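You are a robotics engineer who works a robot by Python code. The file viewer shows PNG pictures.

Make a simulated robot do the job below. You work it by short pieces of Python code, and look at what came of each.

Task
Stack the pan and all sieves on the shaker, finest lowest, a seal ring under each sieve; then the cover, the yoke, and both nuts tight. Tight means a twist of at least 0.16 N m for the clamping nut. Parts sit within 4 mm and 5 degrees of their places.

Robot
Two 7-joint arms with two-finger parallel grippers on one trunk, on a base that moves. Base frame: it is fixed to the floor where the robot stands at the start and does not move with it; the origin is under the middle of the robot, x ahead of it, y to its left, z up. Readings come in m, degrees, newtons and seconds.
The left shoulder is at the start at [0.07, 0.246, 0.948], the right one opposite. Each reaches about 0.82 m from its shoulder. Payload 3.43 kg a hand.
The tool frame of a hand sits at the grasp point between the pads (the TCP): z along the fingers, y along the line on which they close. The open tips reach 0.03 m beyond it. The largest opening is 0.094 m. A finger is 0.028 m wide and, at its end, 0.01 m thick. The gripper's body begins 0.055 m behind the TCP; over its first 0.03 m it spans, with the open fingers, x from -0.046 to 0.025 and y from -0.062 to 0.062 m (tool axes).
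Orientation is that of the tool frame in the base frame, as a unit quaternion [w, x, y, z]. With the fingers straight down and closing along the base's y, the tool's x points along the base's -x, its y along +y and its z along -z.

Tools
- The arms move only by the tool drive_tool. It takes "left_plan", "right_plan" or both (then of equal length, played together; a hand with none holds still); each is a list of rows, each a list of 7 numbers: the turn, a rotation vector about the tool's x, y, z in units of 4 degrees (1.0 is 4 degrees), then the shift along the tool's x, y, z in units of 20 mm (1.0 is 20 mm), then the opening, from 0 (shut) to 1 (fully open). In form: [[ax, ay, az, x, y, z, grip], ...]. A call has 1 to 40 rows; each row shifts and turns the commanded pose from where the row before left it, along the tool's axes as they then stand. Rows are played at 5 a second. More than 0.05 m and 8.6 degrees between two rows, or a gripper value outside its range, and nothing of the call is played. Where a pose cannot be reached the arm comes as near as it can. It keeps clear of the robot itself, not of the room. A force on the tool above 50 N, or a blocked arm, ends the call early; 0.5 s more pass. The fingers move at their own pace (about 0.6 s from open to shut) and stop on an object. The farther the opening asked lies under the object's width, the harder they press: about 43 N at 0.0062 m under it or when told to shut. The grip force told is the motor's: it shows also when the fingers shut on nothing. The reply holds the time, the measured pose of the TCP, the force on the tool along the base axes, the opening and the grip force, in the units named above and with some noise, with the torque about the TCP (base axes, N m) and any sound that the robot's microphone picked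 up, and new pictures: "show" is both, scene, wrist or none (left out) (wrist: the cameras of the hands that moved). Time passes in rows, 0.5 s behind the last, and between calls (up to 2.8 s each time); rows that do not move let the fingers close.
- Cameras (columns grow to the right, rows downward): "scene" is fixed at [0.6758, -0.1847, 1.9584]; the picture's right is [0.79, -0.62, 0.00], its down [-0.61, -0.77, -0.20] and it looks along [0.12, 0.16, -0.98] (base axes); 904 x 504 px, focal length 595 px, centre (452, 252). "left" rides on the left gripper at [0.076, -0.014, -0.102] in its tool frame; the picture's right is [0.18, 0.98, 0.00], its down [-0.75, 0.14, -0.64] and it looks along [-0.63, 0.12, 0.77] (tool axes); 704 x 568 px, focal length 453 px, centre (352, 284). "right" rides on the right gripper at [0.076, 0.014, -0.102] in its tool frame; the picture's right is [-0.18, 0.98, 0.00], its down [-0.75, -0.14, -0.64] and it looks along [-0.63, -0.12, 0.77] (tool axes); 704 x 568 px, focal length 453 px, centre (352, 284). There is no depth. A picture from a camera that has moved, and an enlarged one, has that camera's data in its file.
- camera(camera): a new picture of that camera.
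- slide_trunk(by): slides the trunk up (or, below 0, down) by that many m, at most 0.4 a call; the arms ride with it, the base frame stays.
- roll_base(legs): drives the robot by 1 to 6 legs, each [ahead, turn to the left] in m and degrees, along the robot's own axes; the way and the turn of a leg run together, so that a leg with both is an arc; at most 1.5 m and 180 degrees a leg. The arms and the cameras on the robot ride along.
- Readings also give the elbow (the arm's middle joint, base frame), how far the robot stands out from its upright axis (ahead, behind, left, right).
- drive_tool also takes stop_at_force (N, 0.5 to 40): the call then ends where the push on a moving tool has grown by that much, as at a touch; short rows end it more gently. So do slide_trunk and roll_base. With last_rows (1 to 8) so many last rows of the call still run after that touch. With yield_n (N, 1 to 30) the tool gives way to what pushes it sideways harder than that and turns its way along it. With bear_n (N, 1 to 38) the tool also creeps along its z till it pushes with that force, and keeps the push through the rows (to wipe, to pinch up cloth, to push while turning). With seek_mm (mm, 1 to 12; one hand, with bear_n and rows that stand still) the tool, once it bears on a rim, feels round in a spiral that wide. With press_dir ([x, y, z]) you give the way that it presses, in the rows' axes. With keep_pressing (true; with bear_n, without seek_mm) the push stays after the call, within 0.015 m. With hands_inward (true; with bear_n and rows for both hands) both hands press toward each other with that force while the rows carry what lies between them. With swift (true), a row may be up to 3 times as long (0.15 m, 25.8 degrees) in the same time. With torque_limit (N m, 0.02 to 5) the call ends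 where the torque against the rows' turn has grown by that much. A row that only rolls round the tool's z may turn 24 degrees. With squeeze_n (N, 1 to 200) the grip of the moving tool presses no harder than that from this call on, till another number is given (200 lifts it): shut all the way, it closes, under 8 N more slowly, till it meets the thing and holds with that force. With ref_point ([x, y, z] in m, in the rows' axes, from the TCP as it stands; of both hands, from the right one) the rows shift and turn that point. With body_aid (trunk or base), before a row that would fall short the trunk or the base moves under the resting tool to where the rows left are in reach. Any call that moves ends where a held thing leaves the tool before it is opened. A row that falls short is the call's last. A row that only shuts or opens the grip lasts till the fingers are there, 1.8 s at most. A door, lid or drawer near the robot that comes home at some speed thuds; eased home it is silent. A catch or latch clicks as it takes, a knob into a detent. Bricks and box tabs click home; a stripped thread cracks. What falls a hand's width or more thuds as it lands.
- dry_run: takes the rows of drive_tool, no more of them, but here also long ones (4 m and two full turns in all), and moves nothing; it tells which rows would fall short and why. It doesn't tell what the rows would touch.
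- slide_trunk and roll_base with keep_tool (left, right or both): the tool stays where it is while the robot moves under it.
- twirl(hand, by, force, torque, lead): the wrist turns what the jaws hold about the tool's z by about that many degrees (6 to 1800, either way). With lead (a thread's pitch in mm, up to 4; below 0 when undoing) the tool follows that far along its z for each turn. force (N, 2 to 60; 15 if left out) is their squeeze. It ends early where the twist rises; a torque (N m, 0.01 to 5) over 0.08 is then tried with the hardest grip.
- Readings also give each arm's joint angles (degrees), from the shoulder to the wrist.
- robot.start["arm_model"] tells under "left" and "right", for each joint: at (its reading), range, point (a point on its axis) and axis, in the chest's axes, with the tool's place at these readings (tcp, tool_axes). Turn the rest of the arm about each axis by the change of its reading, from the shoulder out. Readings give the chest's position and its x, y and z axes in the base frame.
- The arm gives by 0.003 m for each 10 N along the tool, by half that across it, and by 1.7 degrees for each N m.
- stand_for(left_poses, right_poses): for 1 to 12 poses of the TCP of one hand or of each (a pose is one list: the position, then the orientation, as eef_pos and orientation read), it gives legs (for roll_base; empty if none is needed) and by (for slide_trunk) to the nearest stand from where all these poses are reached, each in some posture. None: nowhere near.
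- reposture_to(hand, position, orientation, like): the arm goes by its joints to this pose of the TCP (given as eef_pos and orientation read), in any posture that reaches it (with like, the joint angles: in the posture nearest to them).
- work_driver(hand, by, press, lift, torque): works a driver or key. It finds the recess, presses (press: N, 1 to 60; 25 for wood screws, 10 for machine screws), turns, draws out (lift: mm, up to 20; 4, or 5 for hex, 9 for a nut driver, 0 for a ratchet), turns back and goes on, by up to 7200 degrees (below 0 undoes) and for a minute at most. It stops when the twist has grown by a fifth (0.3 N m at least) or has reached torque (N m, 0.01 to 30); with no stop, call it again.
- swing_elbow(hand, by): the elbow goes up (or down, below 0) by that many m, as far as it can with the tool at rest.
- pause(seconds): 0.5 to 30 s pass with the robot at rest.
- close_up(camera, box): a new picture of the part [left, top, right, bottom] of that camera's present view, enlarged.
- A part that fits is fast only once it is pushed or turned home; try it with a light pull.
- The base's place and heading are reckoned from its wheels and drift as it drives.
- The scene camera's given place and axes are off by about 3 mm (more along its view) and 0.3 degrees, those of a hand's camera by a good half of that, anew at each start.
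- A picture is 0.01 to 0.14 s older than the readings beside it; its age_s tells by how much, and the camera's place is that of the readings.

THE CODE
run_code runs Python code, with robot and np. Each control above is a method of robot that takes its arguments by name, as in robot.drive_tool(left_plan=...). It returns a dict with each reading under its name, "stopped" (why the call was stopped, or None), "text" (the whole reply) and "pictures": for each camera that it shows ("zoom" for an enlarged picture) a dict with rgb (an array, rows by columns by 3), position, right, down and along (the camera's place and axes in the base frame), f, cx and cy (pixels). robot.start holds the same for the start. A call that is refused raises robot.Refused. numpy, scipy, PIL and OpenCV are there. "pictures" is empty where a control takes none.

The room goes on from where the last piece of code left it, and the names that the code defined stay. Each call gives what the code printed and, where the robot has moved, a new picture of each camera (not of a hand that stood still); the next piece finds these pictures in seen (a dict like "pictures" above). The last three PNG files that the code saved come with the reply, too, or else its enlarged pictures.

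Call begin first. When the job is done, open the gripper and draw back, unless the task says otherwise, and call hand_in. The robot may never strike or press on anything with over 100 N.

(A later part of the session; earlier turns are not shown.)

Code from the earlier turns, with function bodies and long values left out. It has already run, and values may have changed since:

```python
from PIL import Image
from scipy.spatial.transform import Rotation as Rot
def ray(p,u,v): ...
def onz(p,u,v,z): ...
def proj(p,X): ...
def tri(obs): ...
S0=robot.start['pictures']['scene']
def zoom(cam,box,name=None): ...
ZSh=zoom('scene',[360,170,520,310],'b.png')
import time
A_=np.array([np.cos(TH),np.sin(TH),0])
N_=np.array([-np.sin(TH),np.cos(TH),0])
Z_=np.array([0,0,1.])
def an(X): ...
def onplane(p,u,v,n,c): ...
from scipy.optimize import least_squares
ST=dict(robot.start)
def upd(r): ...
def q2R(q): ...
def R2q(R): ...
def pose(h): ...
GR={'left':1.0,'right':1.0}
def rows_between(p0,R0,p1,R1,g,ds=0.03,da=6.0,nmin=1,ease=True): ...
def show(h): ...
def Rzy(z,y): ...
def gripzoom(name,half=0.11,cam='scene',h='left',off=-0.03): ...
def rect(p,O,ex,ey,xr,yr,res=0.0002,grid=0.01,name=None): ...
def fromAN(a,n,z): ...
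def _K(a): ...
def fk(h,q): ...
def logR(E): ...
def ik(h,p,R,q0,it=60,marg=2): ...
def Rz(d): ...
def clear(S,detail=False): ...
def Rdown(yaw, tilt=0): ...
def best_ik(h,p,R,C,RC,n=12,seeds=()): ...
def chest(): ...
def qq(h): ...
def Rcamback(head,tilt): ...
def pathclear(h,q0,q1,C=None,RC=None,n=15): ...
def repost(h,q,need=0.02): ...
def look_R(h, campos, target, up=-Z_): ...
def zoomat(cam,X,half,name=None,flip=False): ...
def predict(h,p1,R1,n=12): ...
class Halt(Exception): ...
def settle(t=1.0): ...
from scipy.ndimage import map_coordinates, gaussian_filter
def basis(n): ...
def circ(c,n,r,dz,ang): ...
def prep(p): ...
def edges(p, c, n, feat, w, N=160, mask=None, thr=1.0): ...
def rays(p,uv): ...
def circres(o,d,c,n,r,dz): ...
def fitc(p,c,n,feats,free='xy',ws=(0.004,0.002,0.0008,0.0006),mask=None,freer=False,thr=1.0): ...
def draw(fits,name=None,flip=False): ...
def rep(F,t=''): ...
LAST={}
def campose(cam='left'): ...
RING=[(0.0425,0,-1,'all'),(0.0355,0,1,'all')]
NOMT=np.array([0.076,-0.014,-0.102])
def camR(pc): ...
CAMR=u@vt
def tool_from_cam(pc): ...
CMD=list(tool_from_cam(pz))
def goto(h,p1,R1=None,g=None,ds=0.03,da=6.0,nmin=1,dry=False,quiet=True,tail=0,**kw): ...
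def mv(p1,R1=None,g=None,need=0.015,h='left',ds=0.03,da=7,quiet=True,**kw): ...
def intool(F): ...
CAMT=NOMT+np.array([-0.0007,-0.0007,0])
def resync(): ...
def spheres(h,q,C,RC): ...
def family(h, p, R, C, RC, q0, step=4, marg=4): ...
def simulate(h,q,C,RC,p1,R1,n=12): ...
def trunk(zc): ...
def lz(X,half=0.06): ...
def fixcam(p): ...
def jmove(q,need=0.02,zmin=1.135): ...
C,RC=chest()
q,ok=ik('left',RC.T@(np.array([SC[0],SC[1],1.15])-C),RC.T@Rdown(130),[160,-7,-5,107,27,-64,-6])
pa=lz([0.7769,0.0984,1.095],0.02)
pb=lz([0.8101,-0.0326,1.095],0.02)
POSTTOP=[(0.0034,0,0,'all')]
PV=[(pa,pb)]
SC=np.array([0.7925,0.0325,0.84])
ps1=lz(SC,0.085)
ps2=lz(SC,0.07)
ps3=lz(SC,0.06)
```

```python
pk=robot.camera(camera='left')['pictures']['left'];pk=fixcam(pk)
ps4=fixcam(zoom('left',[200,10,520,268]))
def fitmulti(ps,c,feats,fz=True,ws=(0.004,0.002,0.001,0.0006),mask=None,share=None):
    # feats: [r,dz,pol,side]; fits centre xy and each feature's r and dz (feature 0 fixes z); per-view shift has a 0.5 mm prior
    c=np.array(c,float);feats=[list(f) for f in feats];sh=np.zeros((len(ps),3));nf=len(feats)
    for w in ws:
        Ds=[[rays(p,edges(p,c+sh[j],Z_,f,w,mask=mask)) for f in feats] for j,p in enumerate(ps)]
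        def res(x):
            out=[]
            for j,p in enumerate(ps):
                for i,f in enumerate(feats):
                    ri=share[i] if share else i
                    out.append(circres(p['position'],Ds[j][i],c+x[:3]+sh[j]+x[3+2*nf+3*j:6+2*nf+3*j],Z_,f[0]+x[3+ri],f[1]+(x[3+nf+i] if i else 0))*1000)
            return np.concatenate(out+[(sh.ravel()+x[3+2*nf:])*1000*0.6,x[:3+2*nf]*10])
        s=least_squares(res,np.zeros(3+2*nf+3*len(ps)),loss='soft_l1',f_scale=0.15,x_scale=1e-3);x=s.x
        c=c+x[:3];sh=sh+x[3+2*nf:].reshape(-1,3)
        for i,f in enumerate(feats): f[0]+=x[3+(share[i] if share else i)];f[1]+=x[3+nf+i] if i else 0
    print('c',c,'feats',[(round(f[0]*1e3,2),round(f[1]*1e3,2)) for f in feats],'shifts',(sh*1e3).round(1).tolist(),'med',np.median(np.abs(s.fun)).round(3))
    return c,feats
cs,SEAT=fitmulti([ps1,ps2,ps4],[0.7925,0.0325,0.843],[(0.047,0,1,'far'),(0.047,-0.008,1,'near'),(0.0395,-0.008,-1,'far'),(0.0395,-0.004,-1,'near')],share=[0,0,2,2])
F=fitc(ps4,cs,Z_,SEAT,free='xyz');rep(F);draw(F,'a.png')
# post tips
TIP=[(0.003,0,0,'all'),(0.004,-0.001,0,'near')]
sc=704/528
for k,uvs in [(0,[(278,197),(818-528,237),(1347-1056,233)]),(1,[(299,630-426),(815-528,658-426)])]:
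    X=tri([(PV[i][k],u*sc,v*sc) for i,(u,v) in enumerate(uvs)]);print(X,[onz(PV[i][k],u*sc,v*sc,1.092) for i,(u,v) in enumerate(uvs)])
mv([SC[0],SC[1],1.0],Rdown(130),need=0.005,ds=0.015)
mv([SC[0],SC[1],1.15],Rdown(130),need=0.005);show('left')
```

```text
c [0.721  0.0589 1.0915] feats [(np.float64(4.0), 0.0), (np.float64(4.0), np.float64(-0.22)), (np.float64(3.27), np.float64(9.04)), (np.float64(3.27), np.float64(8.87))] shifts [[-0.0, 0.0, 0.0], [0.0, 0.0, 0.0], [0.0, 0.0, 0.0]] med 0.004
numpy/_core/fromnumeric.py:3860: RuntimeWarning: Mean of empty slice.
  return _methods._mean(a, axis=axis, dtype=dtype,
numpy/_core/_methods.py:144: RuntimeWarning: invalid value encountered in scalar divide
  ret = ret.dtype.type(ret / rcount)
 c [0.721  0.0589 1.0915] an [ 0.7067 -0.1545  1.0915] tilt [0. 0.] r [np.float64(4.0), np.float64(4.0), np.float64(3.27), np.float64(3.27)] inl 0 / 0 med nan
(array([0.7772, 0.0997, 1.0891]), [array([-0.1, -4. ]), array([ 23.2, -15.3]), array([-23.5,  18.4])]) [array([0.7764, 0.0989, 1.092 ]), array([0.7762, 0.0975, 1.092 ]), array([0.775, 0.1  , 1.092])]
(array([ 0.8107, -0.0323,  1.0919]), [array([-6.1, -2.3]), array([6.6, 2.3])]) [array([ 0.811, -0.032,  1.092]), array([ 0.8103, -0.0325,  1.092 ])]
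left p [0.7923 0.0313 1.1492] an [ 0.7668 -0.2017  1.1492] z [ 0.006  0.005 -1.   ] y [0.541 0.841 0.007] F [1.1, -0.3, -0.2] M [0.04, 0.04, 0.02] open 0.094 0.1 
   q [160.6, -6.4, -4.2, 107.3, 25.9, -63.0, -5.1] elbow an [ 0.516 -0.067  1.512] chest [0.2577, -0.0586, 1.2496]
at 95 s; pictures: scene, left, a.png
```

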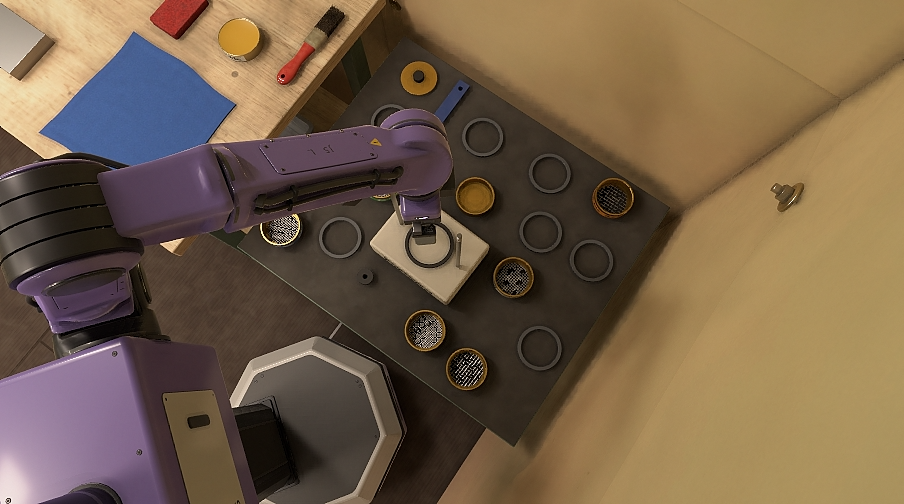

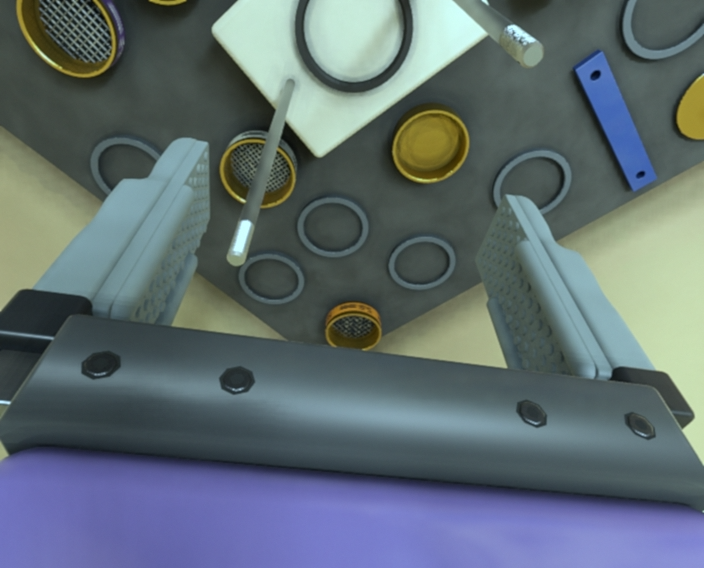

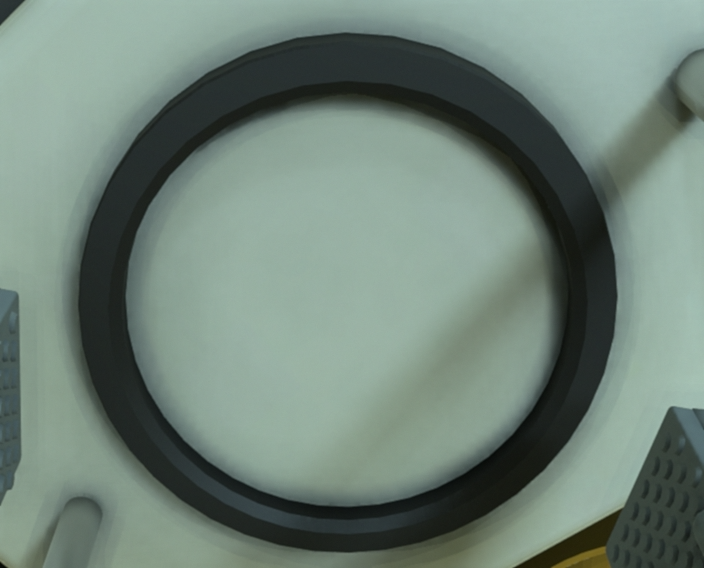

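```python
def fitmulti(ps,c,feats,ws=(0.004,0.002,0.001,0.0006),mask=None,share=None,fixz=False):
    c=np.array(c,float);feats=[list(f) for f in feats];sh=np.zeros((len(ps),3));nf=len(feats)
    for w in ws:
        Ds=[[rays(p,edges(p,c+sh[j],Z_,f,w,mask=mask)) for f in feats] for j,p in enumerate(ps)]
        def res(x):
            out=[]
            for j,p in enumerate(ps):
                for i,f in enumerate(feats):
                    ri=share[i] if share else i;cc=c+x[:3]+sh[j]+x[3+2*nf+3*j:6+2*nf+3*j];dz=f[1]+(x[3+nf+i] if i else 0)
                    k=(p['position'][2]-c[2]-f[1])/(p['position'][2]-cc[2]-dz)
                    out.append(k*circres(p['position'],Ds[j][i],cc,Z_,f[0]+x[3+ri],dz)*1000)
            rb=np.concatenate(out);rb=np.sign(rb)*np.sqrt(2*0.15**2*(np.sqrt(1+(rb/0.15)**2)-1))
            return np.concatenate([rb,(sh.ravel()+x[3+2*nf:])*1000*0.6,x[:3+2*nf]*30,[x[2]*1e5*fixz]])
        s=least_squares(res,np.zeros(3+2*nf+3*len(ps)),x_scale=1e-3);x=s.x
        c=c+x[:3];sh=sh+x[3+2*nf:].reshape(-1,3)
        for i,f in enumerate(feats): f[0]=float(f[0]+x[3+(share[i] if share else i)]);f[1]=float(f[1]+(x[3+nf+i] if i else 0))
    print('c',c,'feats',[(round(f[0]*1e3,2),round(f[1]*1e3,2)) for f in feats],'shifts',(sh*1e3).round(1).tolist(),'med',np.median(np.abs(s.fun)).round(3))
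    return c,feats
cs,SEAT=fitmulti([ps1,ps2,ps4],[0.7925,0.0325,0.843],[(0.047,0,1,'far'),(0.047,-0.008,1,'near'),(0.0395,-0.008,-1,'far'),(0.0395,-0.004,-1,'near')],share=[0,0,2,2])
F=fitc(ps4,cs,Z_,SEAT,free='xyz');rep(F);draw(F,'a.png')
PLw=np.array([0.7760,0.0988,1.092]);PRw=np.array([0.8106,-0.0322,1.092]);POSTS=[an(PLw)[:2],an(PRw)[:2]];PTOP=1.093
def plan_pick(xy,zlow,yaws,zcs,tilt=0,zh=1.15,C=None,RC=None,top=8):
    if C is None:C,RC=chest()
    out=[]
    for zc in zcs:
        Cc=np.array([C[0],C[1],zc])
        for yaw in yaws:
            R=Rdown(yaw,tilt);ph=np.array([xy[0],xy[1],zh]);seed=None
            for q0 in [qq('left'),[150,30,20,90,0,-80,30],[130,50,40,70,-20,-90,60],[150,0,0,90,20,-70,0]]:
                q,ok=ik('left',RC.T@(ph-Cc),RC.T@R,q0,marg=4)
                if ok and q[5]<0: seed=q;break
            if seed is None: continue
            for q in family('left',ph,R,Cc,RC,seed,step=12):
                ok,q1,m,lm=simulate('left',q,Cc,RC,np.array([xy[0],xy[1],zlow]),R,n=7)
                if ok and lm>4 and q1[3]>20 and q[3]>20: out.append((min(m,0.035)-1e-4*np.abs(q-qq('left')).max()*0.3,m,zc,yaw,q,q1))
    out.sort(key=lambda x:-x[0])
    for o in out[:top]: print('clear %.3f zc %.2f yaw %d'%o[1:4],o[4].round(0),o[5].round(0))
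    return out
cp=onz(fixcam(seen['left']),431,144,0.808);print(cp,an(cp))
o=plan_pick(cp,0.82,[130,160,180],[1.25,1.2,1.15])
```

```text
c [0.7918 0.0345 0.8504] feats [(46.09, 0.0), (46.09, -5.48), (39.01, -6.07), (39.01, 6.68)] shifts [[-0.9, 0.6, 0.0], [0.8, -1.0, -0.1], [0.0, 0.3, 0.1]] med 0.043
 c [0.7918 0.0348 0.8505] an [ 0.7674 -0.1982  0.8505] tilt [0. 0.] r [46.09, 46.09, 39.01, 39.01] inl 260 / 267 med 0.039
[0.9234 0.0657 0.808 ] [ 0.9023 -0.2072  0.808 ]
clear 0.022 zc 1.15 yaw 130 [ 127.   38.   59.   63.  -21. -120.   44.] [ 95.  40.  56.  69. -53. -75.  29.]
clear 0.022 zc 1.15 yaw 130 [ 122.   39.   67.   63.  -24. -125.   49.] [ 90.  42.  65.  69. -58. -79.  31.]
clear 0.021 zc 1.20 yaw 160 [135. -14. -35.  69.  63. -94.  17.] [ 98. -11. -33.  63.  64. -57.  -1.]
clear 0.021 zc 1.20 yaw 130 [135. -14. -35.  69.  62. -94. -13.] [ 98. -11. -33.  63.  63. -57. -31.]
clear 0.022 zc 1.15 yaw 130 [ 118.   41.   76.   63.  -26. -130.   53.] [ 84.  44.  75.  69. -63. -84.  34.]
clear 0.022 zc 1.15 yaw 160 [ 127.   38.   59.   63.  -21. -120.   75.] [ 95.  40.  57.  69. -53. -75.  59.]
clear 0.022 zc 1.15 yaw 160 [ 122.   39.   67.   63.  -24. -125.   79.] [ 90.  43.  66.  69. -58. -79.  62.]
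clear 0.022 zc 1.15 yaw 130 [ 113.   41.   84.   63.  -28. -135.   57.] [ 78.  45.  85.  69. -67. -89.  36.]
at 95 s; pictures: a.png
```

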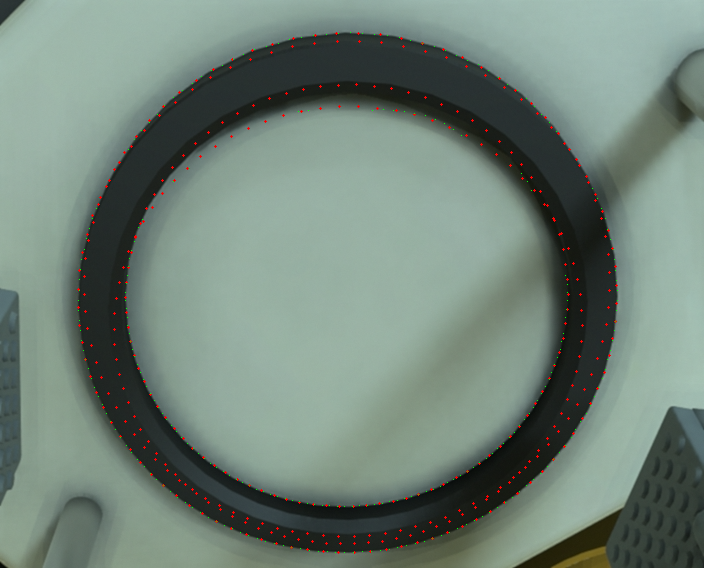

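```python
def clear(S,detail=False):
    a=S[:,:3]@A_;n=S[:,:3]@N_;z=S[:,2];r=S[:,3];d={}
    for i,P in enumerate(POSTS):
        d['post%d'%i]=(np.sqrt((a-P[0])**2+(n-P[1])**2+np.maximum(z-PTOP,0)**2)-r-0.004).min()
    d['wallR']=(n+0.563-r).min();d['wallB']=(1.14-a-r).min()
    def box(a0,a1,n0,n1,z1): return (np.sqrt(np.maximum(np.maximum(a0-a,a-a1),0)**2+np.maximum(np.maximum(n0-n,n-n1),0)**2+np.maximum(z-z1,0)**2)-r).min()
    d['frame']=box(0.08,0.18,-0.7,-0.51,3);d['bench']=box(0.47,2,0.145,2,0.905);d['table']=box(0.55,1.2,-0.56,0.13,0.78)
    return d if detail else min(d.values())
RIM=[(0.038,0,0,'all'),(0.035,0,0,'all')]
ims=[]
for nm,uv,z,ft in [('pan',(475,195),0.808,RIM),('pur',(467,369),0.81,RIM),('ring',(540,348),0.787,RING)]:
    c=onz(S0,*uv,z);pz=zoom('scene',[uv[0]-48,uv[1]-27,uv[0]+48,uv[1]+27]);F=fitc(pz,c,Z_,ft,freer=True,ws=(0.0015,0.001,0.0008,0.0006));rep(F,nm);ims.append(draw(F)[:,200:700])
Image.fromarray(np.hstack(ims)).save('a.png')
F=fitc(ZSh,onz(ZSh,414,266,0.85),Z_,SEAT[:3],freer=True);rep(F,'seat')
o=plan_pick(cp,0.82,[130,160],[1.25,1.2,1.15],top=14)
```

```text
pan c [0.9314 0.0639 0.808 ] an [ 0.9093 -0.2112  0.808 ] tilt [0. 0.] r [np.float64(37.73), np.float64(34.65)] inl 132 / 189 med 0.157
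pur c [ 0.7038 -0.1941  0.81  ] an [ 0.6163 -0.3914  0.81  ] tilt [0. 0.] r [np.float64(38.98), np.float64(35.91)] inl 292 / 294 med 0.025
ring c [ 0.8408 -0.2509  0.787 ] an [ 0.7307 -0.4858  0.787 ] tilt [0. 0.] r [np.float64(42.85), np.float64(35.86)] inl 320 / 320 med 0.033
seat c [0.7933 0.0338 0.85  ] an [ 0.7685 -0.1996  0.85  ] tilt [0. 0.] r [np.float64(46.85), np.float64(46.92), np.float64(39.52)] inl 191 / 206 med 0.047
clear 0.026 zc 1.15 yaw 130 [ 118.   41.   76.   63.  -26. -130.   53.] [ 84.  44.  75.  69. -63. -84.  34.]
clear 0.026 zc 1.15 yaw 130 [ 113.   41.   84.   63.  -28. -135.   57.] [ 78.  45.  85.  69. -67. -89.  36.]
clear 0.026 zc 1.15 yaw 160 [ 118.   41.   76.   63.  -26. -130.   83.] [ 84.  44.  75.  69. -63. -84.  64.]
clear 0.026 zc 1.15 yaw 160 [ 113.   41.   84.   63.  -28. -135.   87.] [ 78.  45.  85.  69. -67. -89.  66.]
clear 0.025 zc 1.15 yaw 130 [ 122.   39.   67.   63.  -24. -125.   49.] [ 90.  42.  65.  69. -58. -79.  31.]
clear 0.025 zc 1.15 yaw 160 [ 122.   39.   67.   63.  -24. -125.   79.] [ 90.  43.  66.  69. -58. -79.  62.]
clear 0.025 zc 1.15 yaw 130 [ 109.   41.   92.   63.  -30. -141.   62.] [ 71.  45.  96.  69. -72. -94.  37.]
clear 0.025 zc 1.15 yaw 160 [ 109.   41.   92.   63.  -30. -141.   92.] [ 71.  45.  96.  69. -72. -94.  67.]
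clear 0.023 zc 1.15 yaw 130 [ 127.   38.   59.   63.  -21. -120.   44.] [ 95.  40.  56.  69. -53. -75.  29.]
clear 0.023 zc 1.15 yaw 160 [ 127.   38.   59.   63.  -21. -120.   75.] [ 95.  40.  57.  69. -53. -75.  59.]
clear 0.022 zc 1.20 yaw 160 [135. -14. -35.  69.  63. -94.  17.] [ 98. -11. -33.  63.  64. -57.  -1.]
clear 0.022 zc 1.20 yaw 130 [135. -14. -35.  69.  62. -94. -13.] [ 98. -11. -33.  63.  63. -57. -31.]
clear 0.023 zc 1.15 yaw 130 [ 104.   41.  100.   63.  -30. -147.   67.] [  64.   43.  109.   69.  -76. -100.   39.]
clear 0.023 zc 1.15 yaw 160 [ 104.   41.  100.   63.  -30. -147.   97.] [  64.   43.  109.   69.  -77. -100.   69.]
at 95 s; pictures: a.png
```

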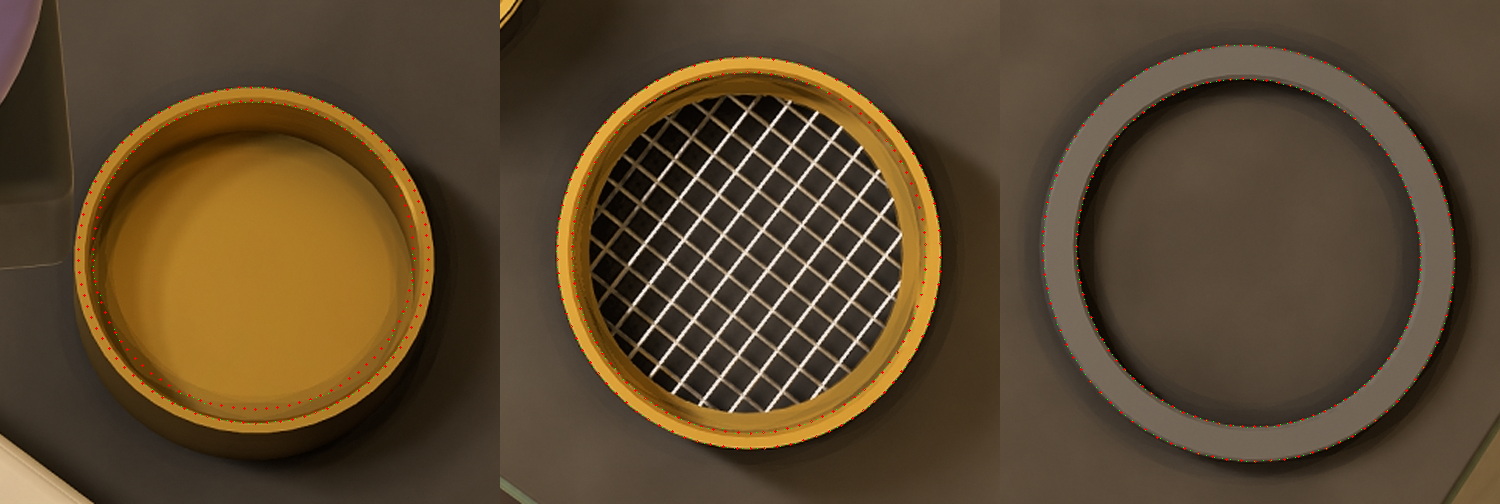

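```python
RIM=[(0.0390,0,-1,'all'),(0.0359,0,1,'all')];RING=[(0.04285,0,-1,'all'),(0.03586,0,1,'all')]
SEAT=[(0.04685,0,1,'far'),(0.04685,-0.006,1,'near'),(0.0395,-0.006,-1,'far')]
F=fitc(ps4,cs-[0,0,0.002],Z_,SEAT,free='xyz');rep(F,'seat');cs=F['c']
pick=[x for x in o if x[2]==1.2 and x[3]==130][0];print(pick)
mv([SC[0],SC[1],1.20],Rdown(130));trunk(1.20)
jmove(pick[4]);show('left')
mv([cp[0],cp[1],1.0],Rdown(130),quiet=False)
mv([cp[0],cp[1],0.93],Rdown(130),quiet=False,ds=0.02)
mv([cp[0],cp[1],0.875],Rdown(130),quiet=False,ds=0.015,tail=2)
pz=lz(cp,0.06);F=fitc(pz,cp,Z_,RIM,free='xyz',ws=(0.006,0.003,0.002,0.001,0.0006));rep(F);draw(F,'a.png')
```

```text
seat c [0.793  0.0344 0.8478] an [ 0.7684 -0.199   0.8478] tilt [0. 0.] r [46.85, 46.85, 39.5] inl 247 / 247 med 0.045
(np.float64(0.02079587256862643), np.float64(0.02195795110563419), 1.2, 130, array([134.6461, -14.2743, -35.0324,  68.564 ,  62.293 , -93.7865, -12.9813]), array([ 98.1602, -11.1983, -32.8415,  62.6282,  63.4041, -56.7535, -30.8046]))
q [135.8, -12.1, -31.3, 68.2, 57.7, -92.6, -11.4] stopped None minclear post1 0.071
left p [0.9248 0.0639 1.1479] an [ 0.9031 -0.2093  1.1479] z [-0.005  0.004 -1.   ] y [0.547 0.837 0.   ] F [0.3, -0.5, 0.2] M [-0.01, 0.05, -0.01] open 0.094 0.0 
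   q [135.8, -12.1, -31.3, 68.2, 57.7, -92.6, -11.4] elbow an [ 0.579 -0.13   1.387] chest [0.2584, -0.0582, 1.1988]
err mm [-0.   0.8  0.4] deg [-0.21 -0.3  -0.13]
pred q [124. -14. -30.  75.  57. -71. -24.] got [125. -12. -28.  76.  53. -69. -23.] clear 0.047 0.047
err mm [0.4 3.2 0.2] deg [-0.21 -0.3  -0.13]
pred q [116. -11. -27.  73.  54. -62. -26.] got [117. -10. -26.  74.  52. -61. -26.] clear 0.045 0.045
err mm [ 1.2 -0.1  0.5] deg [-0.21 -0.3  -0.13]
pred q [109.  -9. -26.  69.  52. -57. -27.] got [109.  -9. -26.  70.  53. -57. -28.] clear 0.043 0.042
 c [0.9325 0.064  0.801 ] an [ 0.9105 -0.2114  0.801 ] tilt [0. 0.] r [39.0, 35.9] inl 146 / 189 med 0.050
at 104 s; pictures: scene, right, left, a.png
```

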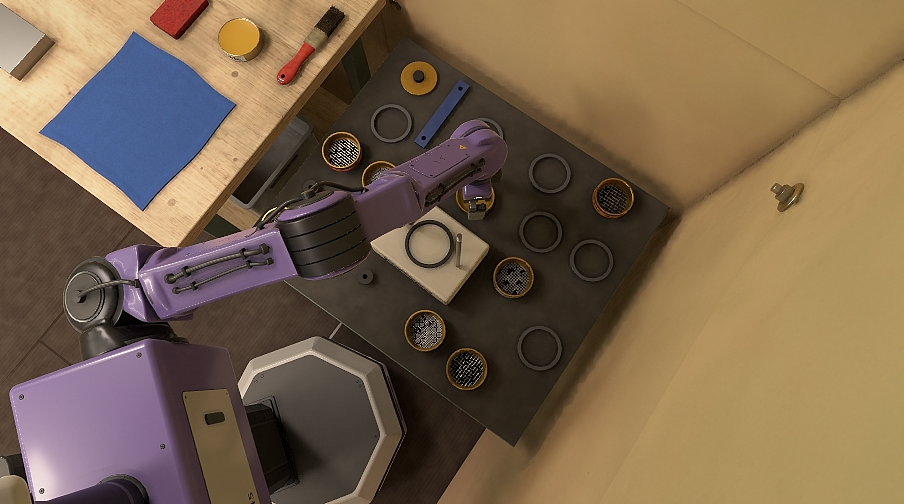

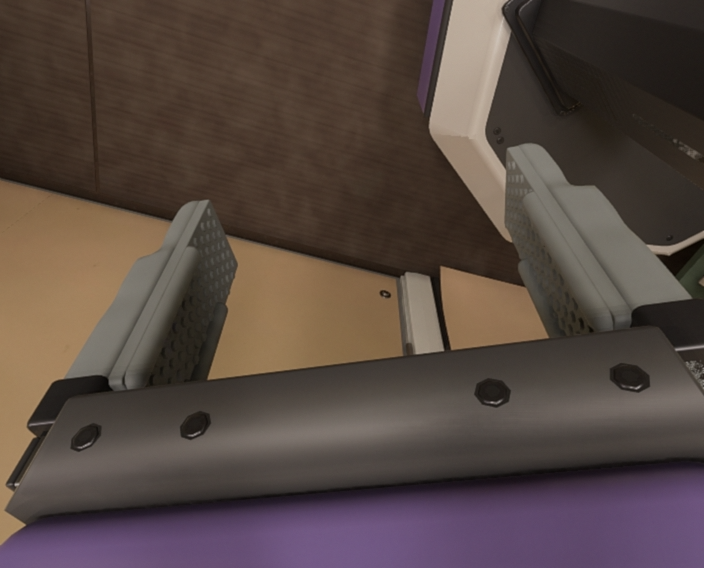

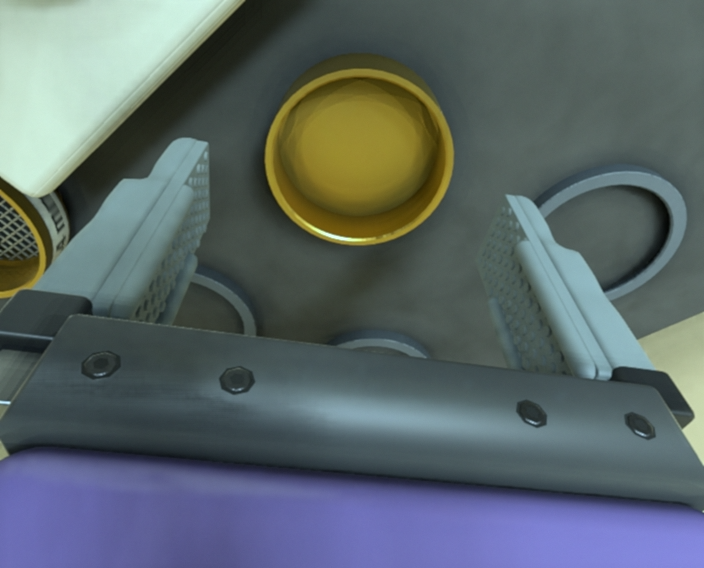

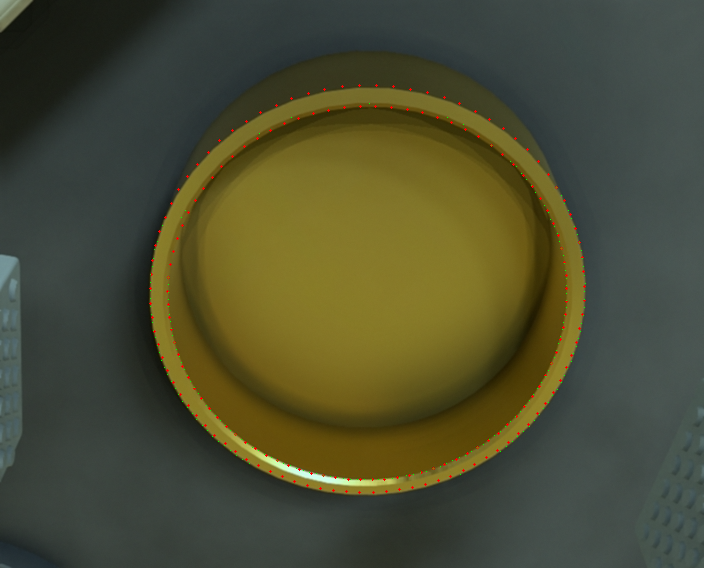

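```python
def gradimg(p):
    if '_m' not in p:
        G=gaussian_filter(p['rgb'].astype(float),(1.6,1.6,0));gy,gx=np.gradient(G,axis=(0,1));p['_m']=(gx,gy)
    return p['_m']
def coarse(p,c,n,feats,rxy=0.008,rz=0.004,mask=None,step=0.0005):
    gx,gy=gradimg(p);H,W=gx.shape[:2];c=np.array(c,float);e1,e2,n=basis(n)
    ang=np.linspace(0,2*np.pi,60,endpoint=False);v=c-p['position'];v/=abs(v@n)
    ds=np.arange(-rxy,rxy+1e-9,step);dzs=np.arange(-rz,rz+1e-9,0.001)
    off=np.array([e1*a+e2*b+v*k for k in dzs for a in ds for b in ds]);score=np.zeros(len(off))
    for r,dz,pol,side in feats:
        X,rad=circ(c,n,r,dz,ang);vd=p['position']-X;fc=(vd*rad).sum(1)/np.linalg.norm(vd,axis=1)
        k=np.ones(len(X),bool) if side=='all' else (fc>0.03 if side=='near' else fc<-0.03)
        if mask is not None:k&=mask(X)
        if k.sum()==0: continue
        uv=proj(p,X);t=proj(p,circ(c,n,r,dz,ang+1e-3)[0])-uv;nn=np.stack([t[:,1],-t[:,0]],1);nn/=np.linalg.norm(nn,axis=1)[:,None]
        nn*=np.sign((nn*(proj(p,X+rad*1e-3)-uv)).sum(1))[:,None];X=X[k];nn=nn[k]
        U=proj(p,X[None]+off[:,None]).astype(int);ok=(U[...,0]>=0)&(U[...,0]<W)&(U[...,1]>=0)&(U[...,1]<H);U=np.clip(U,0,[W-1,H-1])
        d=gx[U[...,1],U[...,0]]*nn[None,:,0:1]+gy[U[...,1],U[...,0]]*nn[None,:,1:2]
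        g=np.linalg.norm(d,axis=2)/1.732 if pol==0 else pol*d.mean(2)
        score+=(np.clip(g,0,3)*ok).sum(1)
    return c+off[score.argmax()]
def locate(p,c,feats,n=Z_,free='xyz',rxy=0.008,rz=0.004,mask=None):
    c=coarse(p,c,n,feats,rxy,rz,mask);return fitc(p,c,n,feats,free=free,ws=(0.0009,0.0006,0.0005),mask=mask)
RIM=[(0.0390,0,-1,'all')]
t0=time.time();F=locate(pz,[0.932,0.064,0.805],RIM,rz=0.006);rep(F);draw(F,'a.png');print(time.time()-t0)
F2=fitc(pz,F['c'],Z_,RIM,free='xyzt',ws=(0.0006,0.0005));rep(F2)
print(intool(F))
```

```text
c [0.9327 0.064  0.8016] an [ 0.9106 -0.2115  0.8016] tilt [0. 0.] r [39.0] inl 160 / 160 med 0.027
3.2502079010009766
 c [0.9327 0.064  0.8017] an [ 0.9106 -0.2115  0.8017] tilt [0.13 0.1 ] r [39.0] inl 160 / 160 med 0.019
(array([-0.0072,  0.0039,  0.0739]), array([-0.0047,  0.0004, -1.    ]))
at 104 s; pictures: a.png
```

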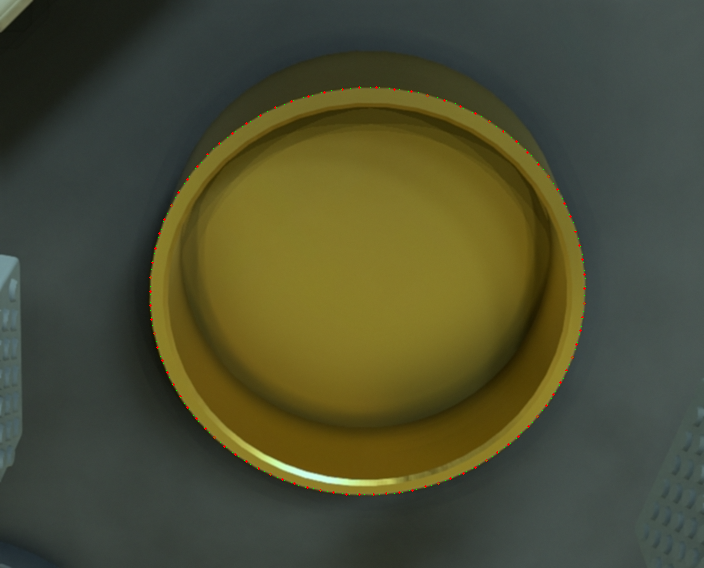

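```python
cp=F['c'].copy()
for h in [0.020,0.022,0.024,0.026]:
    e=edges(pz,cp,Z_,(0.039,-h,0,'near'),0.0015);d=rays(pz,e)
    hs=np.linspace(0.015,0.03,151);print(h,len(e),hs[np.argmin([np.median(np.abs(circres(pz['position'],d,cp,Z_,0.039,-x))) for x in hs])])
def relmove(ct,want,**kw):
    # shift the tool so that the point ct (tool frame) comes to 'want' (tool frame)
    return mv(CMD[0]+CMD[1]@(np.array(ct)-np.array(want)),**kw)
ct,_=intool(F)
relmove(ct,[0,0,0.045],ds=0.012,tail=2,need=0.01)
pz=lz(cp,0.06);F=locate(pz,cp,RIM,rxy=0.003,rz=0.002);ct,_=intool(F);rep(F);print(ct)
relmove(ct,[0,0,0.012],ds=0.008,tail=2,need=0.01)
pz=lz(cp,0.06);F=locate(pz,cp,RIM,rxy=0.003,rz=0.002);ct,_=intool(F);rep(F);print(ct);draw(F,'a.png');show('left')
```

```text
0.02 50 0.022699999999999998
0.022 51 0.0226
0.024 51 0.022899999999999997
0.026 51 0.0228
 c [0.9319 0.064  0.802 ] an [ 0.9099 -0.2112  0.802 ] tilt [0. 0.] r [39.0] inl 160 / 160 med 0.026
[0.0004 0.     0.0443]
 c [0.9328 0.0654 0.8018] an [ 0.9112 -0.2101  0.8018] tilt [0. 0.] r [39.0] inl 159 / 159 med 0.024
[-0.0016  0.0013  0.0131]
left p [0.9306 0.064  0.8153] an [ 0.9086 -0.2109  0.8153] z [ 0.005 -0.004 -1.   ] y [ 0.547  0.837 -0.   ] F [0.6, 0.6, 0.6] M [0.0, 0.0, 0.0] open 0.094 0.2 
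   q [98.9, -6.3, -25.4, 59.8, 51.8, -54.1, -26.7] elbow an [ 0.655 -0.151  1.217] chest [0.2586, -0.0581, 1.1991]
at 107 s; pictures: scene, left, a.png
```

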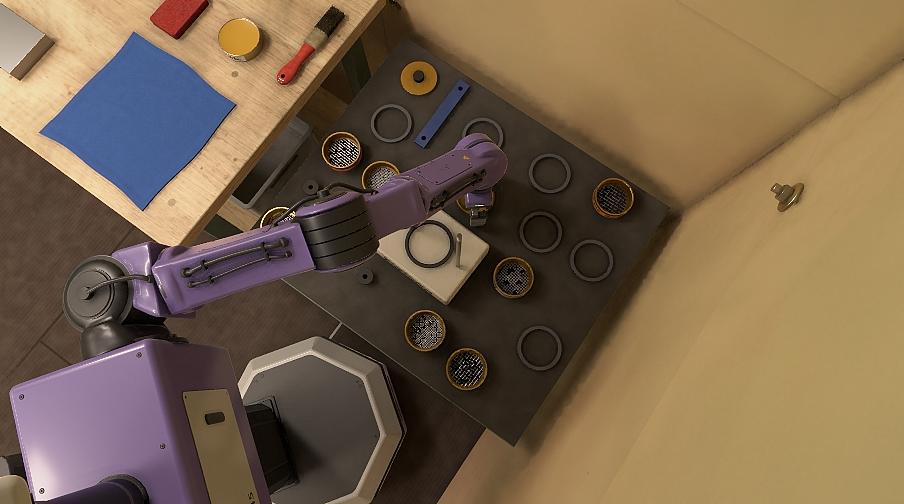

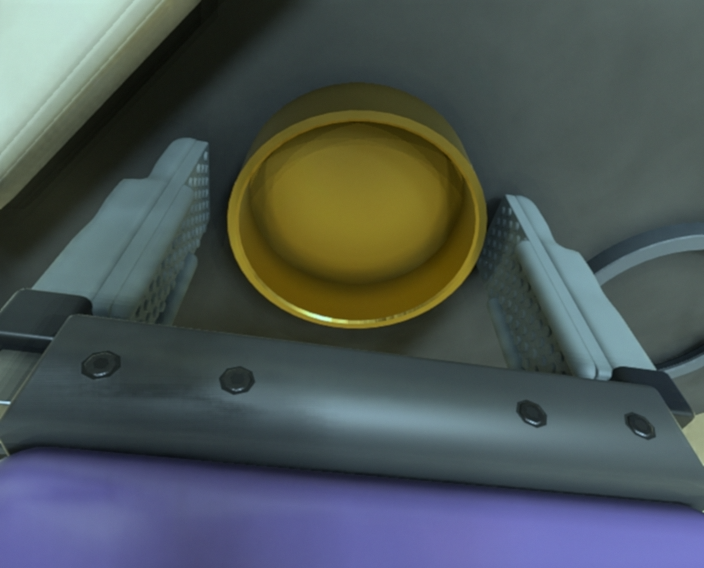

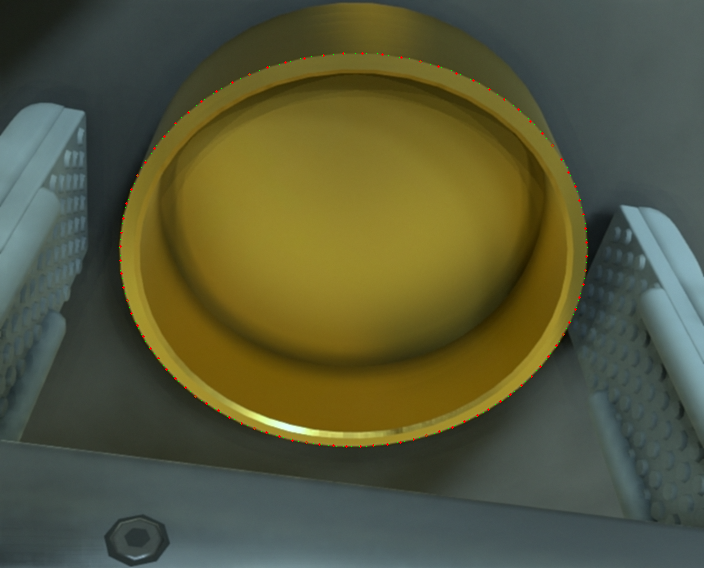

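```python
def Tpic(p):
    # the picture with its camera expressed in the tool frame
    q=dict(p);q['position']=CAMT.copy();q['right']=CAMR[:,0];q['down']=CAMR[:,1];q['along']=CAMR[:,2];return q
TC=dict(position=CAMT,right=CAMR[:,0],down=CAMR[:,1],along=CAMR[:,2],f=452.8,cx=352.,cy=284.)
def tz(ct,half=0.06):
    c=proj(TC,ct);d=(np.array(ct)-CAMT)@TC['along'];w=min(half*452.8/d,352);wy=min(w*568/704,284);c=np.clip(c,[w,wy],[704-w,568-wy])
    p=fixcam(zoom('left',[c[0]-w,c[1]-wy,c[0]+w,c[1]+wy]));LAST['w']=p;return Tpic(p)
UP=np.array([0,0,-1.])
def meas(ct,feats=RIM,half=0.06,free='xyz',rxy=0.003,rz=0.002,mask=None,n=UP):
    return locate(tz(ct,half),ct,feats,n=n,free=free,rxy=rxy,rz=rz,mask=mask)
def step(d,rot=(0,0,0),g=None,tail=2,nmin=1,ds=0.004,**kw):
    return goto('left',CMD[0]+CMD[1]@np.array(d,float),CMD[1]@Rot.from_rotvec(np.radians(rot)).as_matrix(),g,ds=ds,nmin=nmin,tail=tail,**kw)
settle(1.5);F=meas(ct);ct=F['c'];print('after pause',(ct*1e3).round(2))
for d in [None,None,[0,0,0],[0,0,-0.005],[0,0,0.005],[0.0005,0,0],[0,0.0005,0],[-0.0005,-0.0005,0]]:
    if d is None:d=[ct[0],ct[1],0]
    step(d);F=meas(ct-d);print('cmd',(np.array(d)*1e3).round(2),'moved',((ct-F['c'])*1e3).round(2),'now',(F['c']*1e3).round(2));ct=F['c']
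```

```text
after pause [-1.6   1.32 13.38]
cmd [-1.6   1.32  0.  ] moved [-2.27  1.99  0.28] now [ 0.67 -0.67 13.1 ]
cmd [ 0.67 -0.67  0.  ] moved [ 1.25 -1.17 -0.02] now [-0.58  0.5  13.12]
cmd [0. 0. 0.] moved [-0.14  0.09  0.02] now [-0.44  0.41 13.1 ]
cmd [ 0.  0. -5.] moved [-0.59  0.11 -5.35] now [ 0.15  0.31 18.45]
cmd [0. 0. 5.] moved [0.03 1.22 5.39] now [ 0.12 -0.91 13.06]
cmd [0.5 0.  0. ] moved [-0.12 -0.1   0.01] now [ 0.24 -0.81 13.05]
cmd [0.  0.5 0. ] moved [ 0.01  0.01 -0.01] now [ 0.23 -0.82 13.06]
cmd [-0.5 -0.5  0. ] moved [0.01 0.02 0.01] now [ 0.23 -0.84 13.05]
at 114 s; pictures: scene, 199_zoom.png, 201_zoom.png, 203_zoom.png
```

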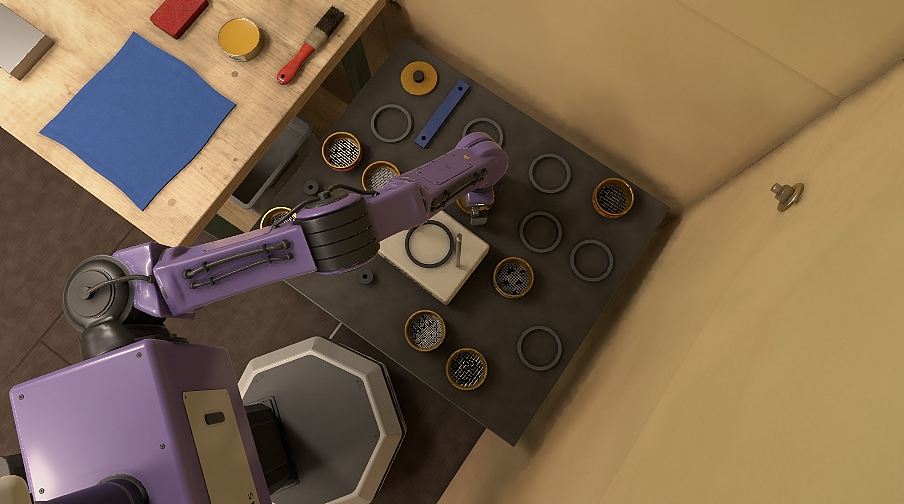

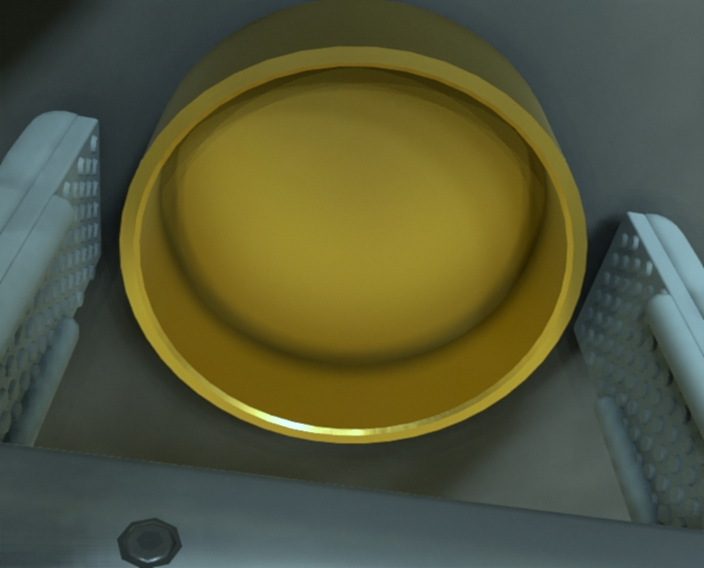

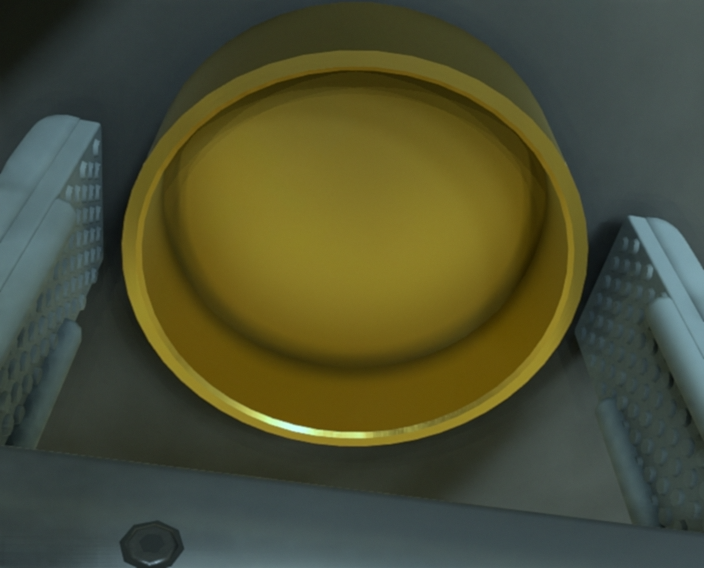

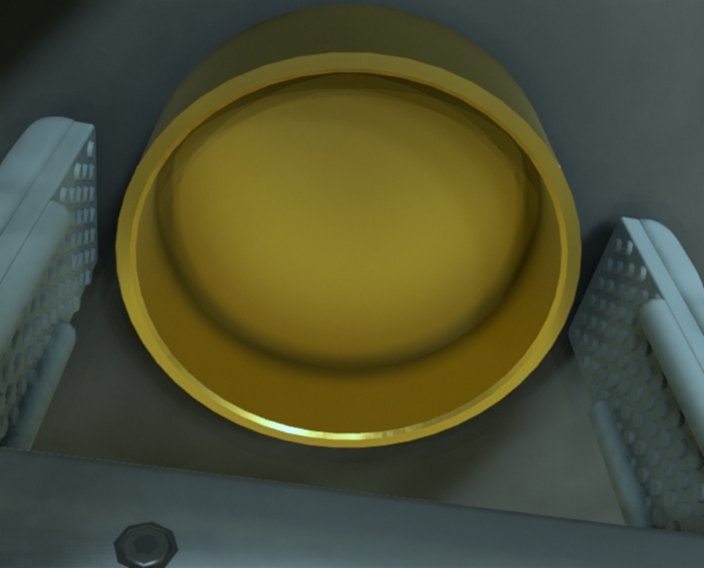

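```python
def touch(dist,f=3,dz=0.001,g=None,lastrows=None):
    g=GR['left'] if g is None else g
    n=int(np.ceil(dist/dz));p0=CMD[0].copy()
    r=upd(robot.drive_tool(left_plan=[[0,0,0,0,0,dz/0.02,g]]*n,stop_at_force=f))
    if r['stopped']: CMD[0]=pose('left')[0]
    else: CMD[0]=CMD[0]+CMD[1][:,2]*dz*n
    return r
r=touch(0.012,3);print(r['text'])
r=settle(1.0);print(r['left_mean force'],r['left_eef_pos'])
F=meas(ct-[0,0,0.007],rz=0.004);ct=F['c'];print((ct*1e3).round(2))
```

```text
time_s: 116.5
left_eef_pos: [0.9335, 0.0641, 0.8104]
left_orientation: [0.003, 0.285, 0.958, -0.001]
left_contact_force: [-0.5, 0.4, 0.6]
left_moment: [-0.02, 0.01, 0.02]
left_opening: 0.094
left_gripper_force: 0.1
left_joint angles: [97.2, -6.5, -26.9, 57.8, 53.7, -55.0, -26.6]
left_elbow: [0.673, 0.0474, 1.2117]
right_eef_pos: [-0.0425, -0.2165, 0.6493]
right_orientation: [-0.033, 0.394, 0.918, 0.008]
right_contact_force: [-0.4, 0.4, -0.3]
right_moment: [-0.01, 0.02, 0.02]
right_opening: 0.0941
right_gripper_force: 0.1
right_joint angles: [12.1, 0.4, 0.4, 95.0, -30.1, 94.8, -0.1]
right_elbow: [0.2795, -0.3277, 0.911]
left joints allow a turn about the tool's z of: [190.0, -200.0]
trunk travel left (down, up): [-0.78, 0.06]
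robot x, y, heading: [0.2575, -0.0576, -17.9]
stands out: [0.658, 0.318, 0.387, 0.309]
chest position: [0.2584, -0.0581, 1.1993]
chest axes: [[0.9522, -0.3054, 0.0], [0.3054, 0.9522, 0.0], [0.0, 0.0, 1.0]]
stopped in row 8 (left hand): the force on the tool changed by as much as was asked; the commanded pose now lies on the row's line, as far along as the tool got
[-0.1, 0.08, 0.68] [0.9335, 0.0641, 0.8104]
[ 0.38 -0.1   7.92]
at 118 s; pictures: scene, left, 207_zoom.png
```

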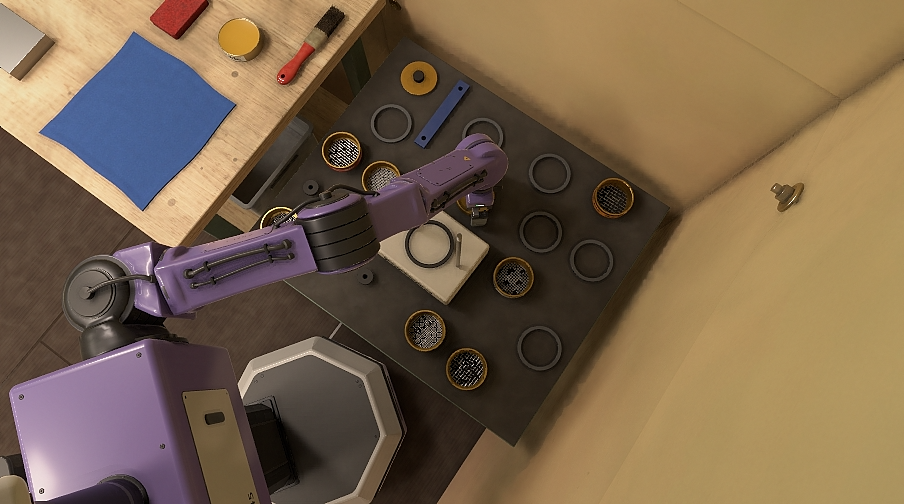

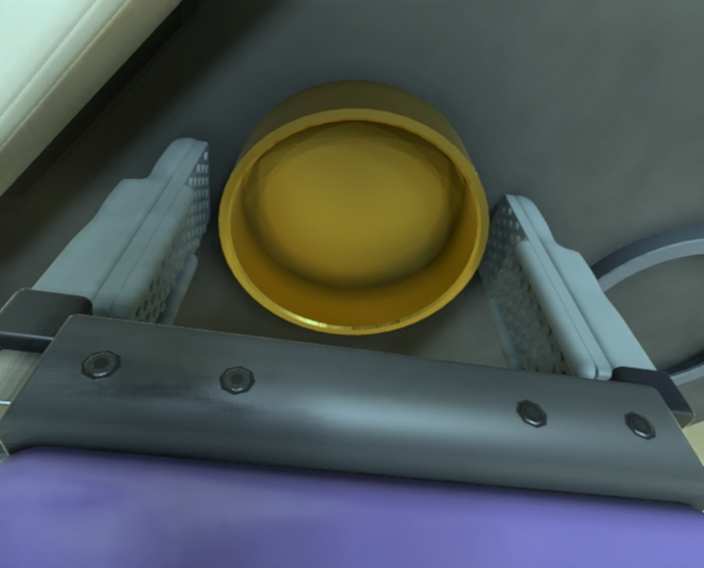

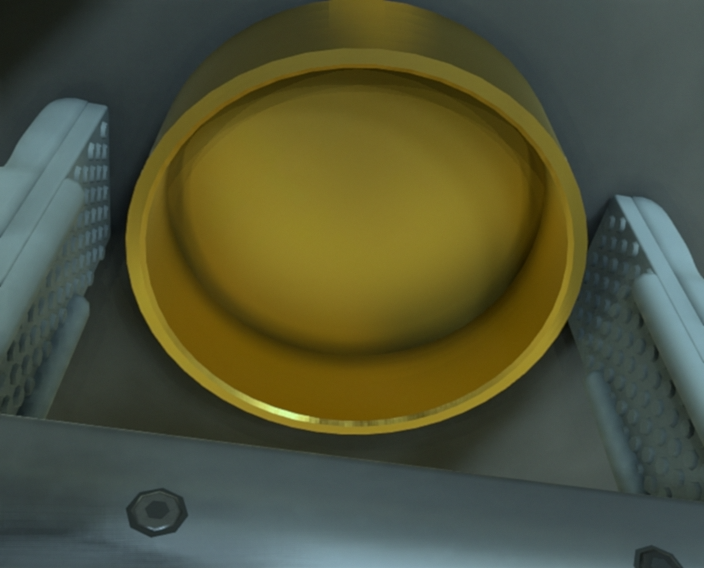

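```python
step([ct[0],ct[1],-0.009]);F=meas(np.array([0,0,0.017]));print((F['c']*1e3).round(2))
def grip(g,sq=None,n=2):
    kw={} if sq is None else dict(squeeze_n=sq)
    GR['left']=g;r=upd(robot.drive_tool(left_plan=[[0,0,0,0,0,0,g]]*n,**kw));print('open',r['left_opening'],'gf',r['left_gripper_force'],'F',r['left_contact_force'],r['stopped']);return r
grip(0,15,n=4)
F=meas(F['c'],free='xyzt');print((F['c']*1e3).round(2),np.degrees(F['n'][:2]))
mv(CMD[0]+[0,0,0.03],ds=0.01,tail=4,need=0.01);print(ST['left_mean force'],ST['left_opening'])
F=meas(F['c'],free='xyzt');print((F['c']*1e3).round(2),np.degrees(F['n'][:2]));HELD=F['c'].copy();draw(F,'a.png')
```

```text
[-0.65 -0.46 16.08]
open 0.0775 gf 12.2 F [-0.2, 0.0, 0.6] None
[-0.47  0.43 15.8 ] [-0.1917  0.1588]
[-0.26, 0.32, -0.77] 0.0775
[-0.47  0.44 15.83] [-0.2036  0.1903]
at 123 s; pictures: scene, left, a.png
```

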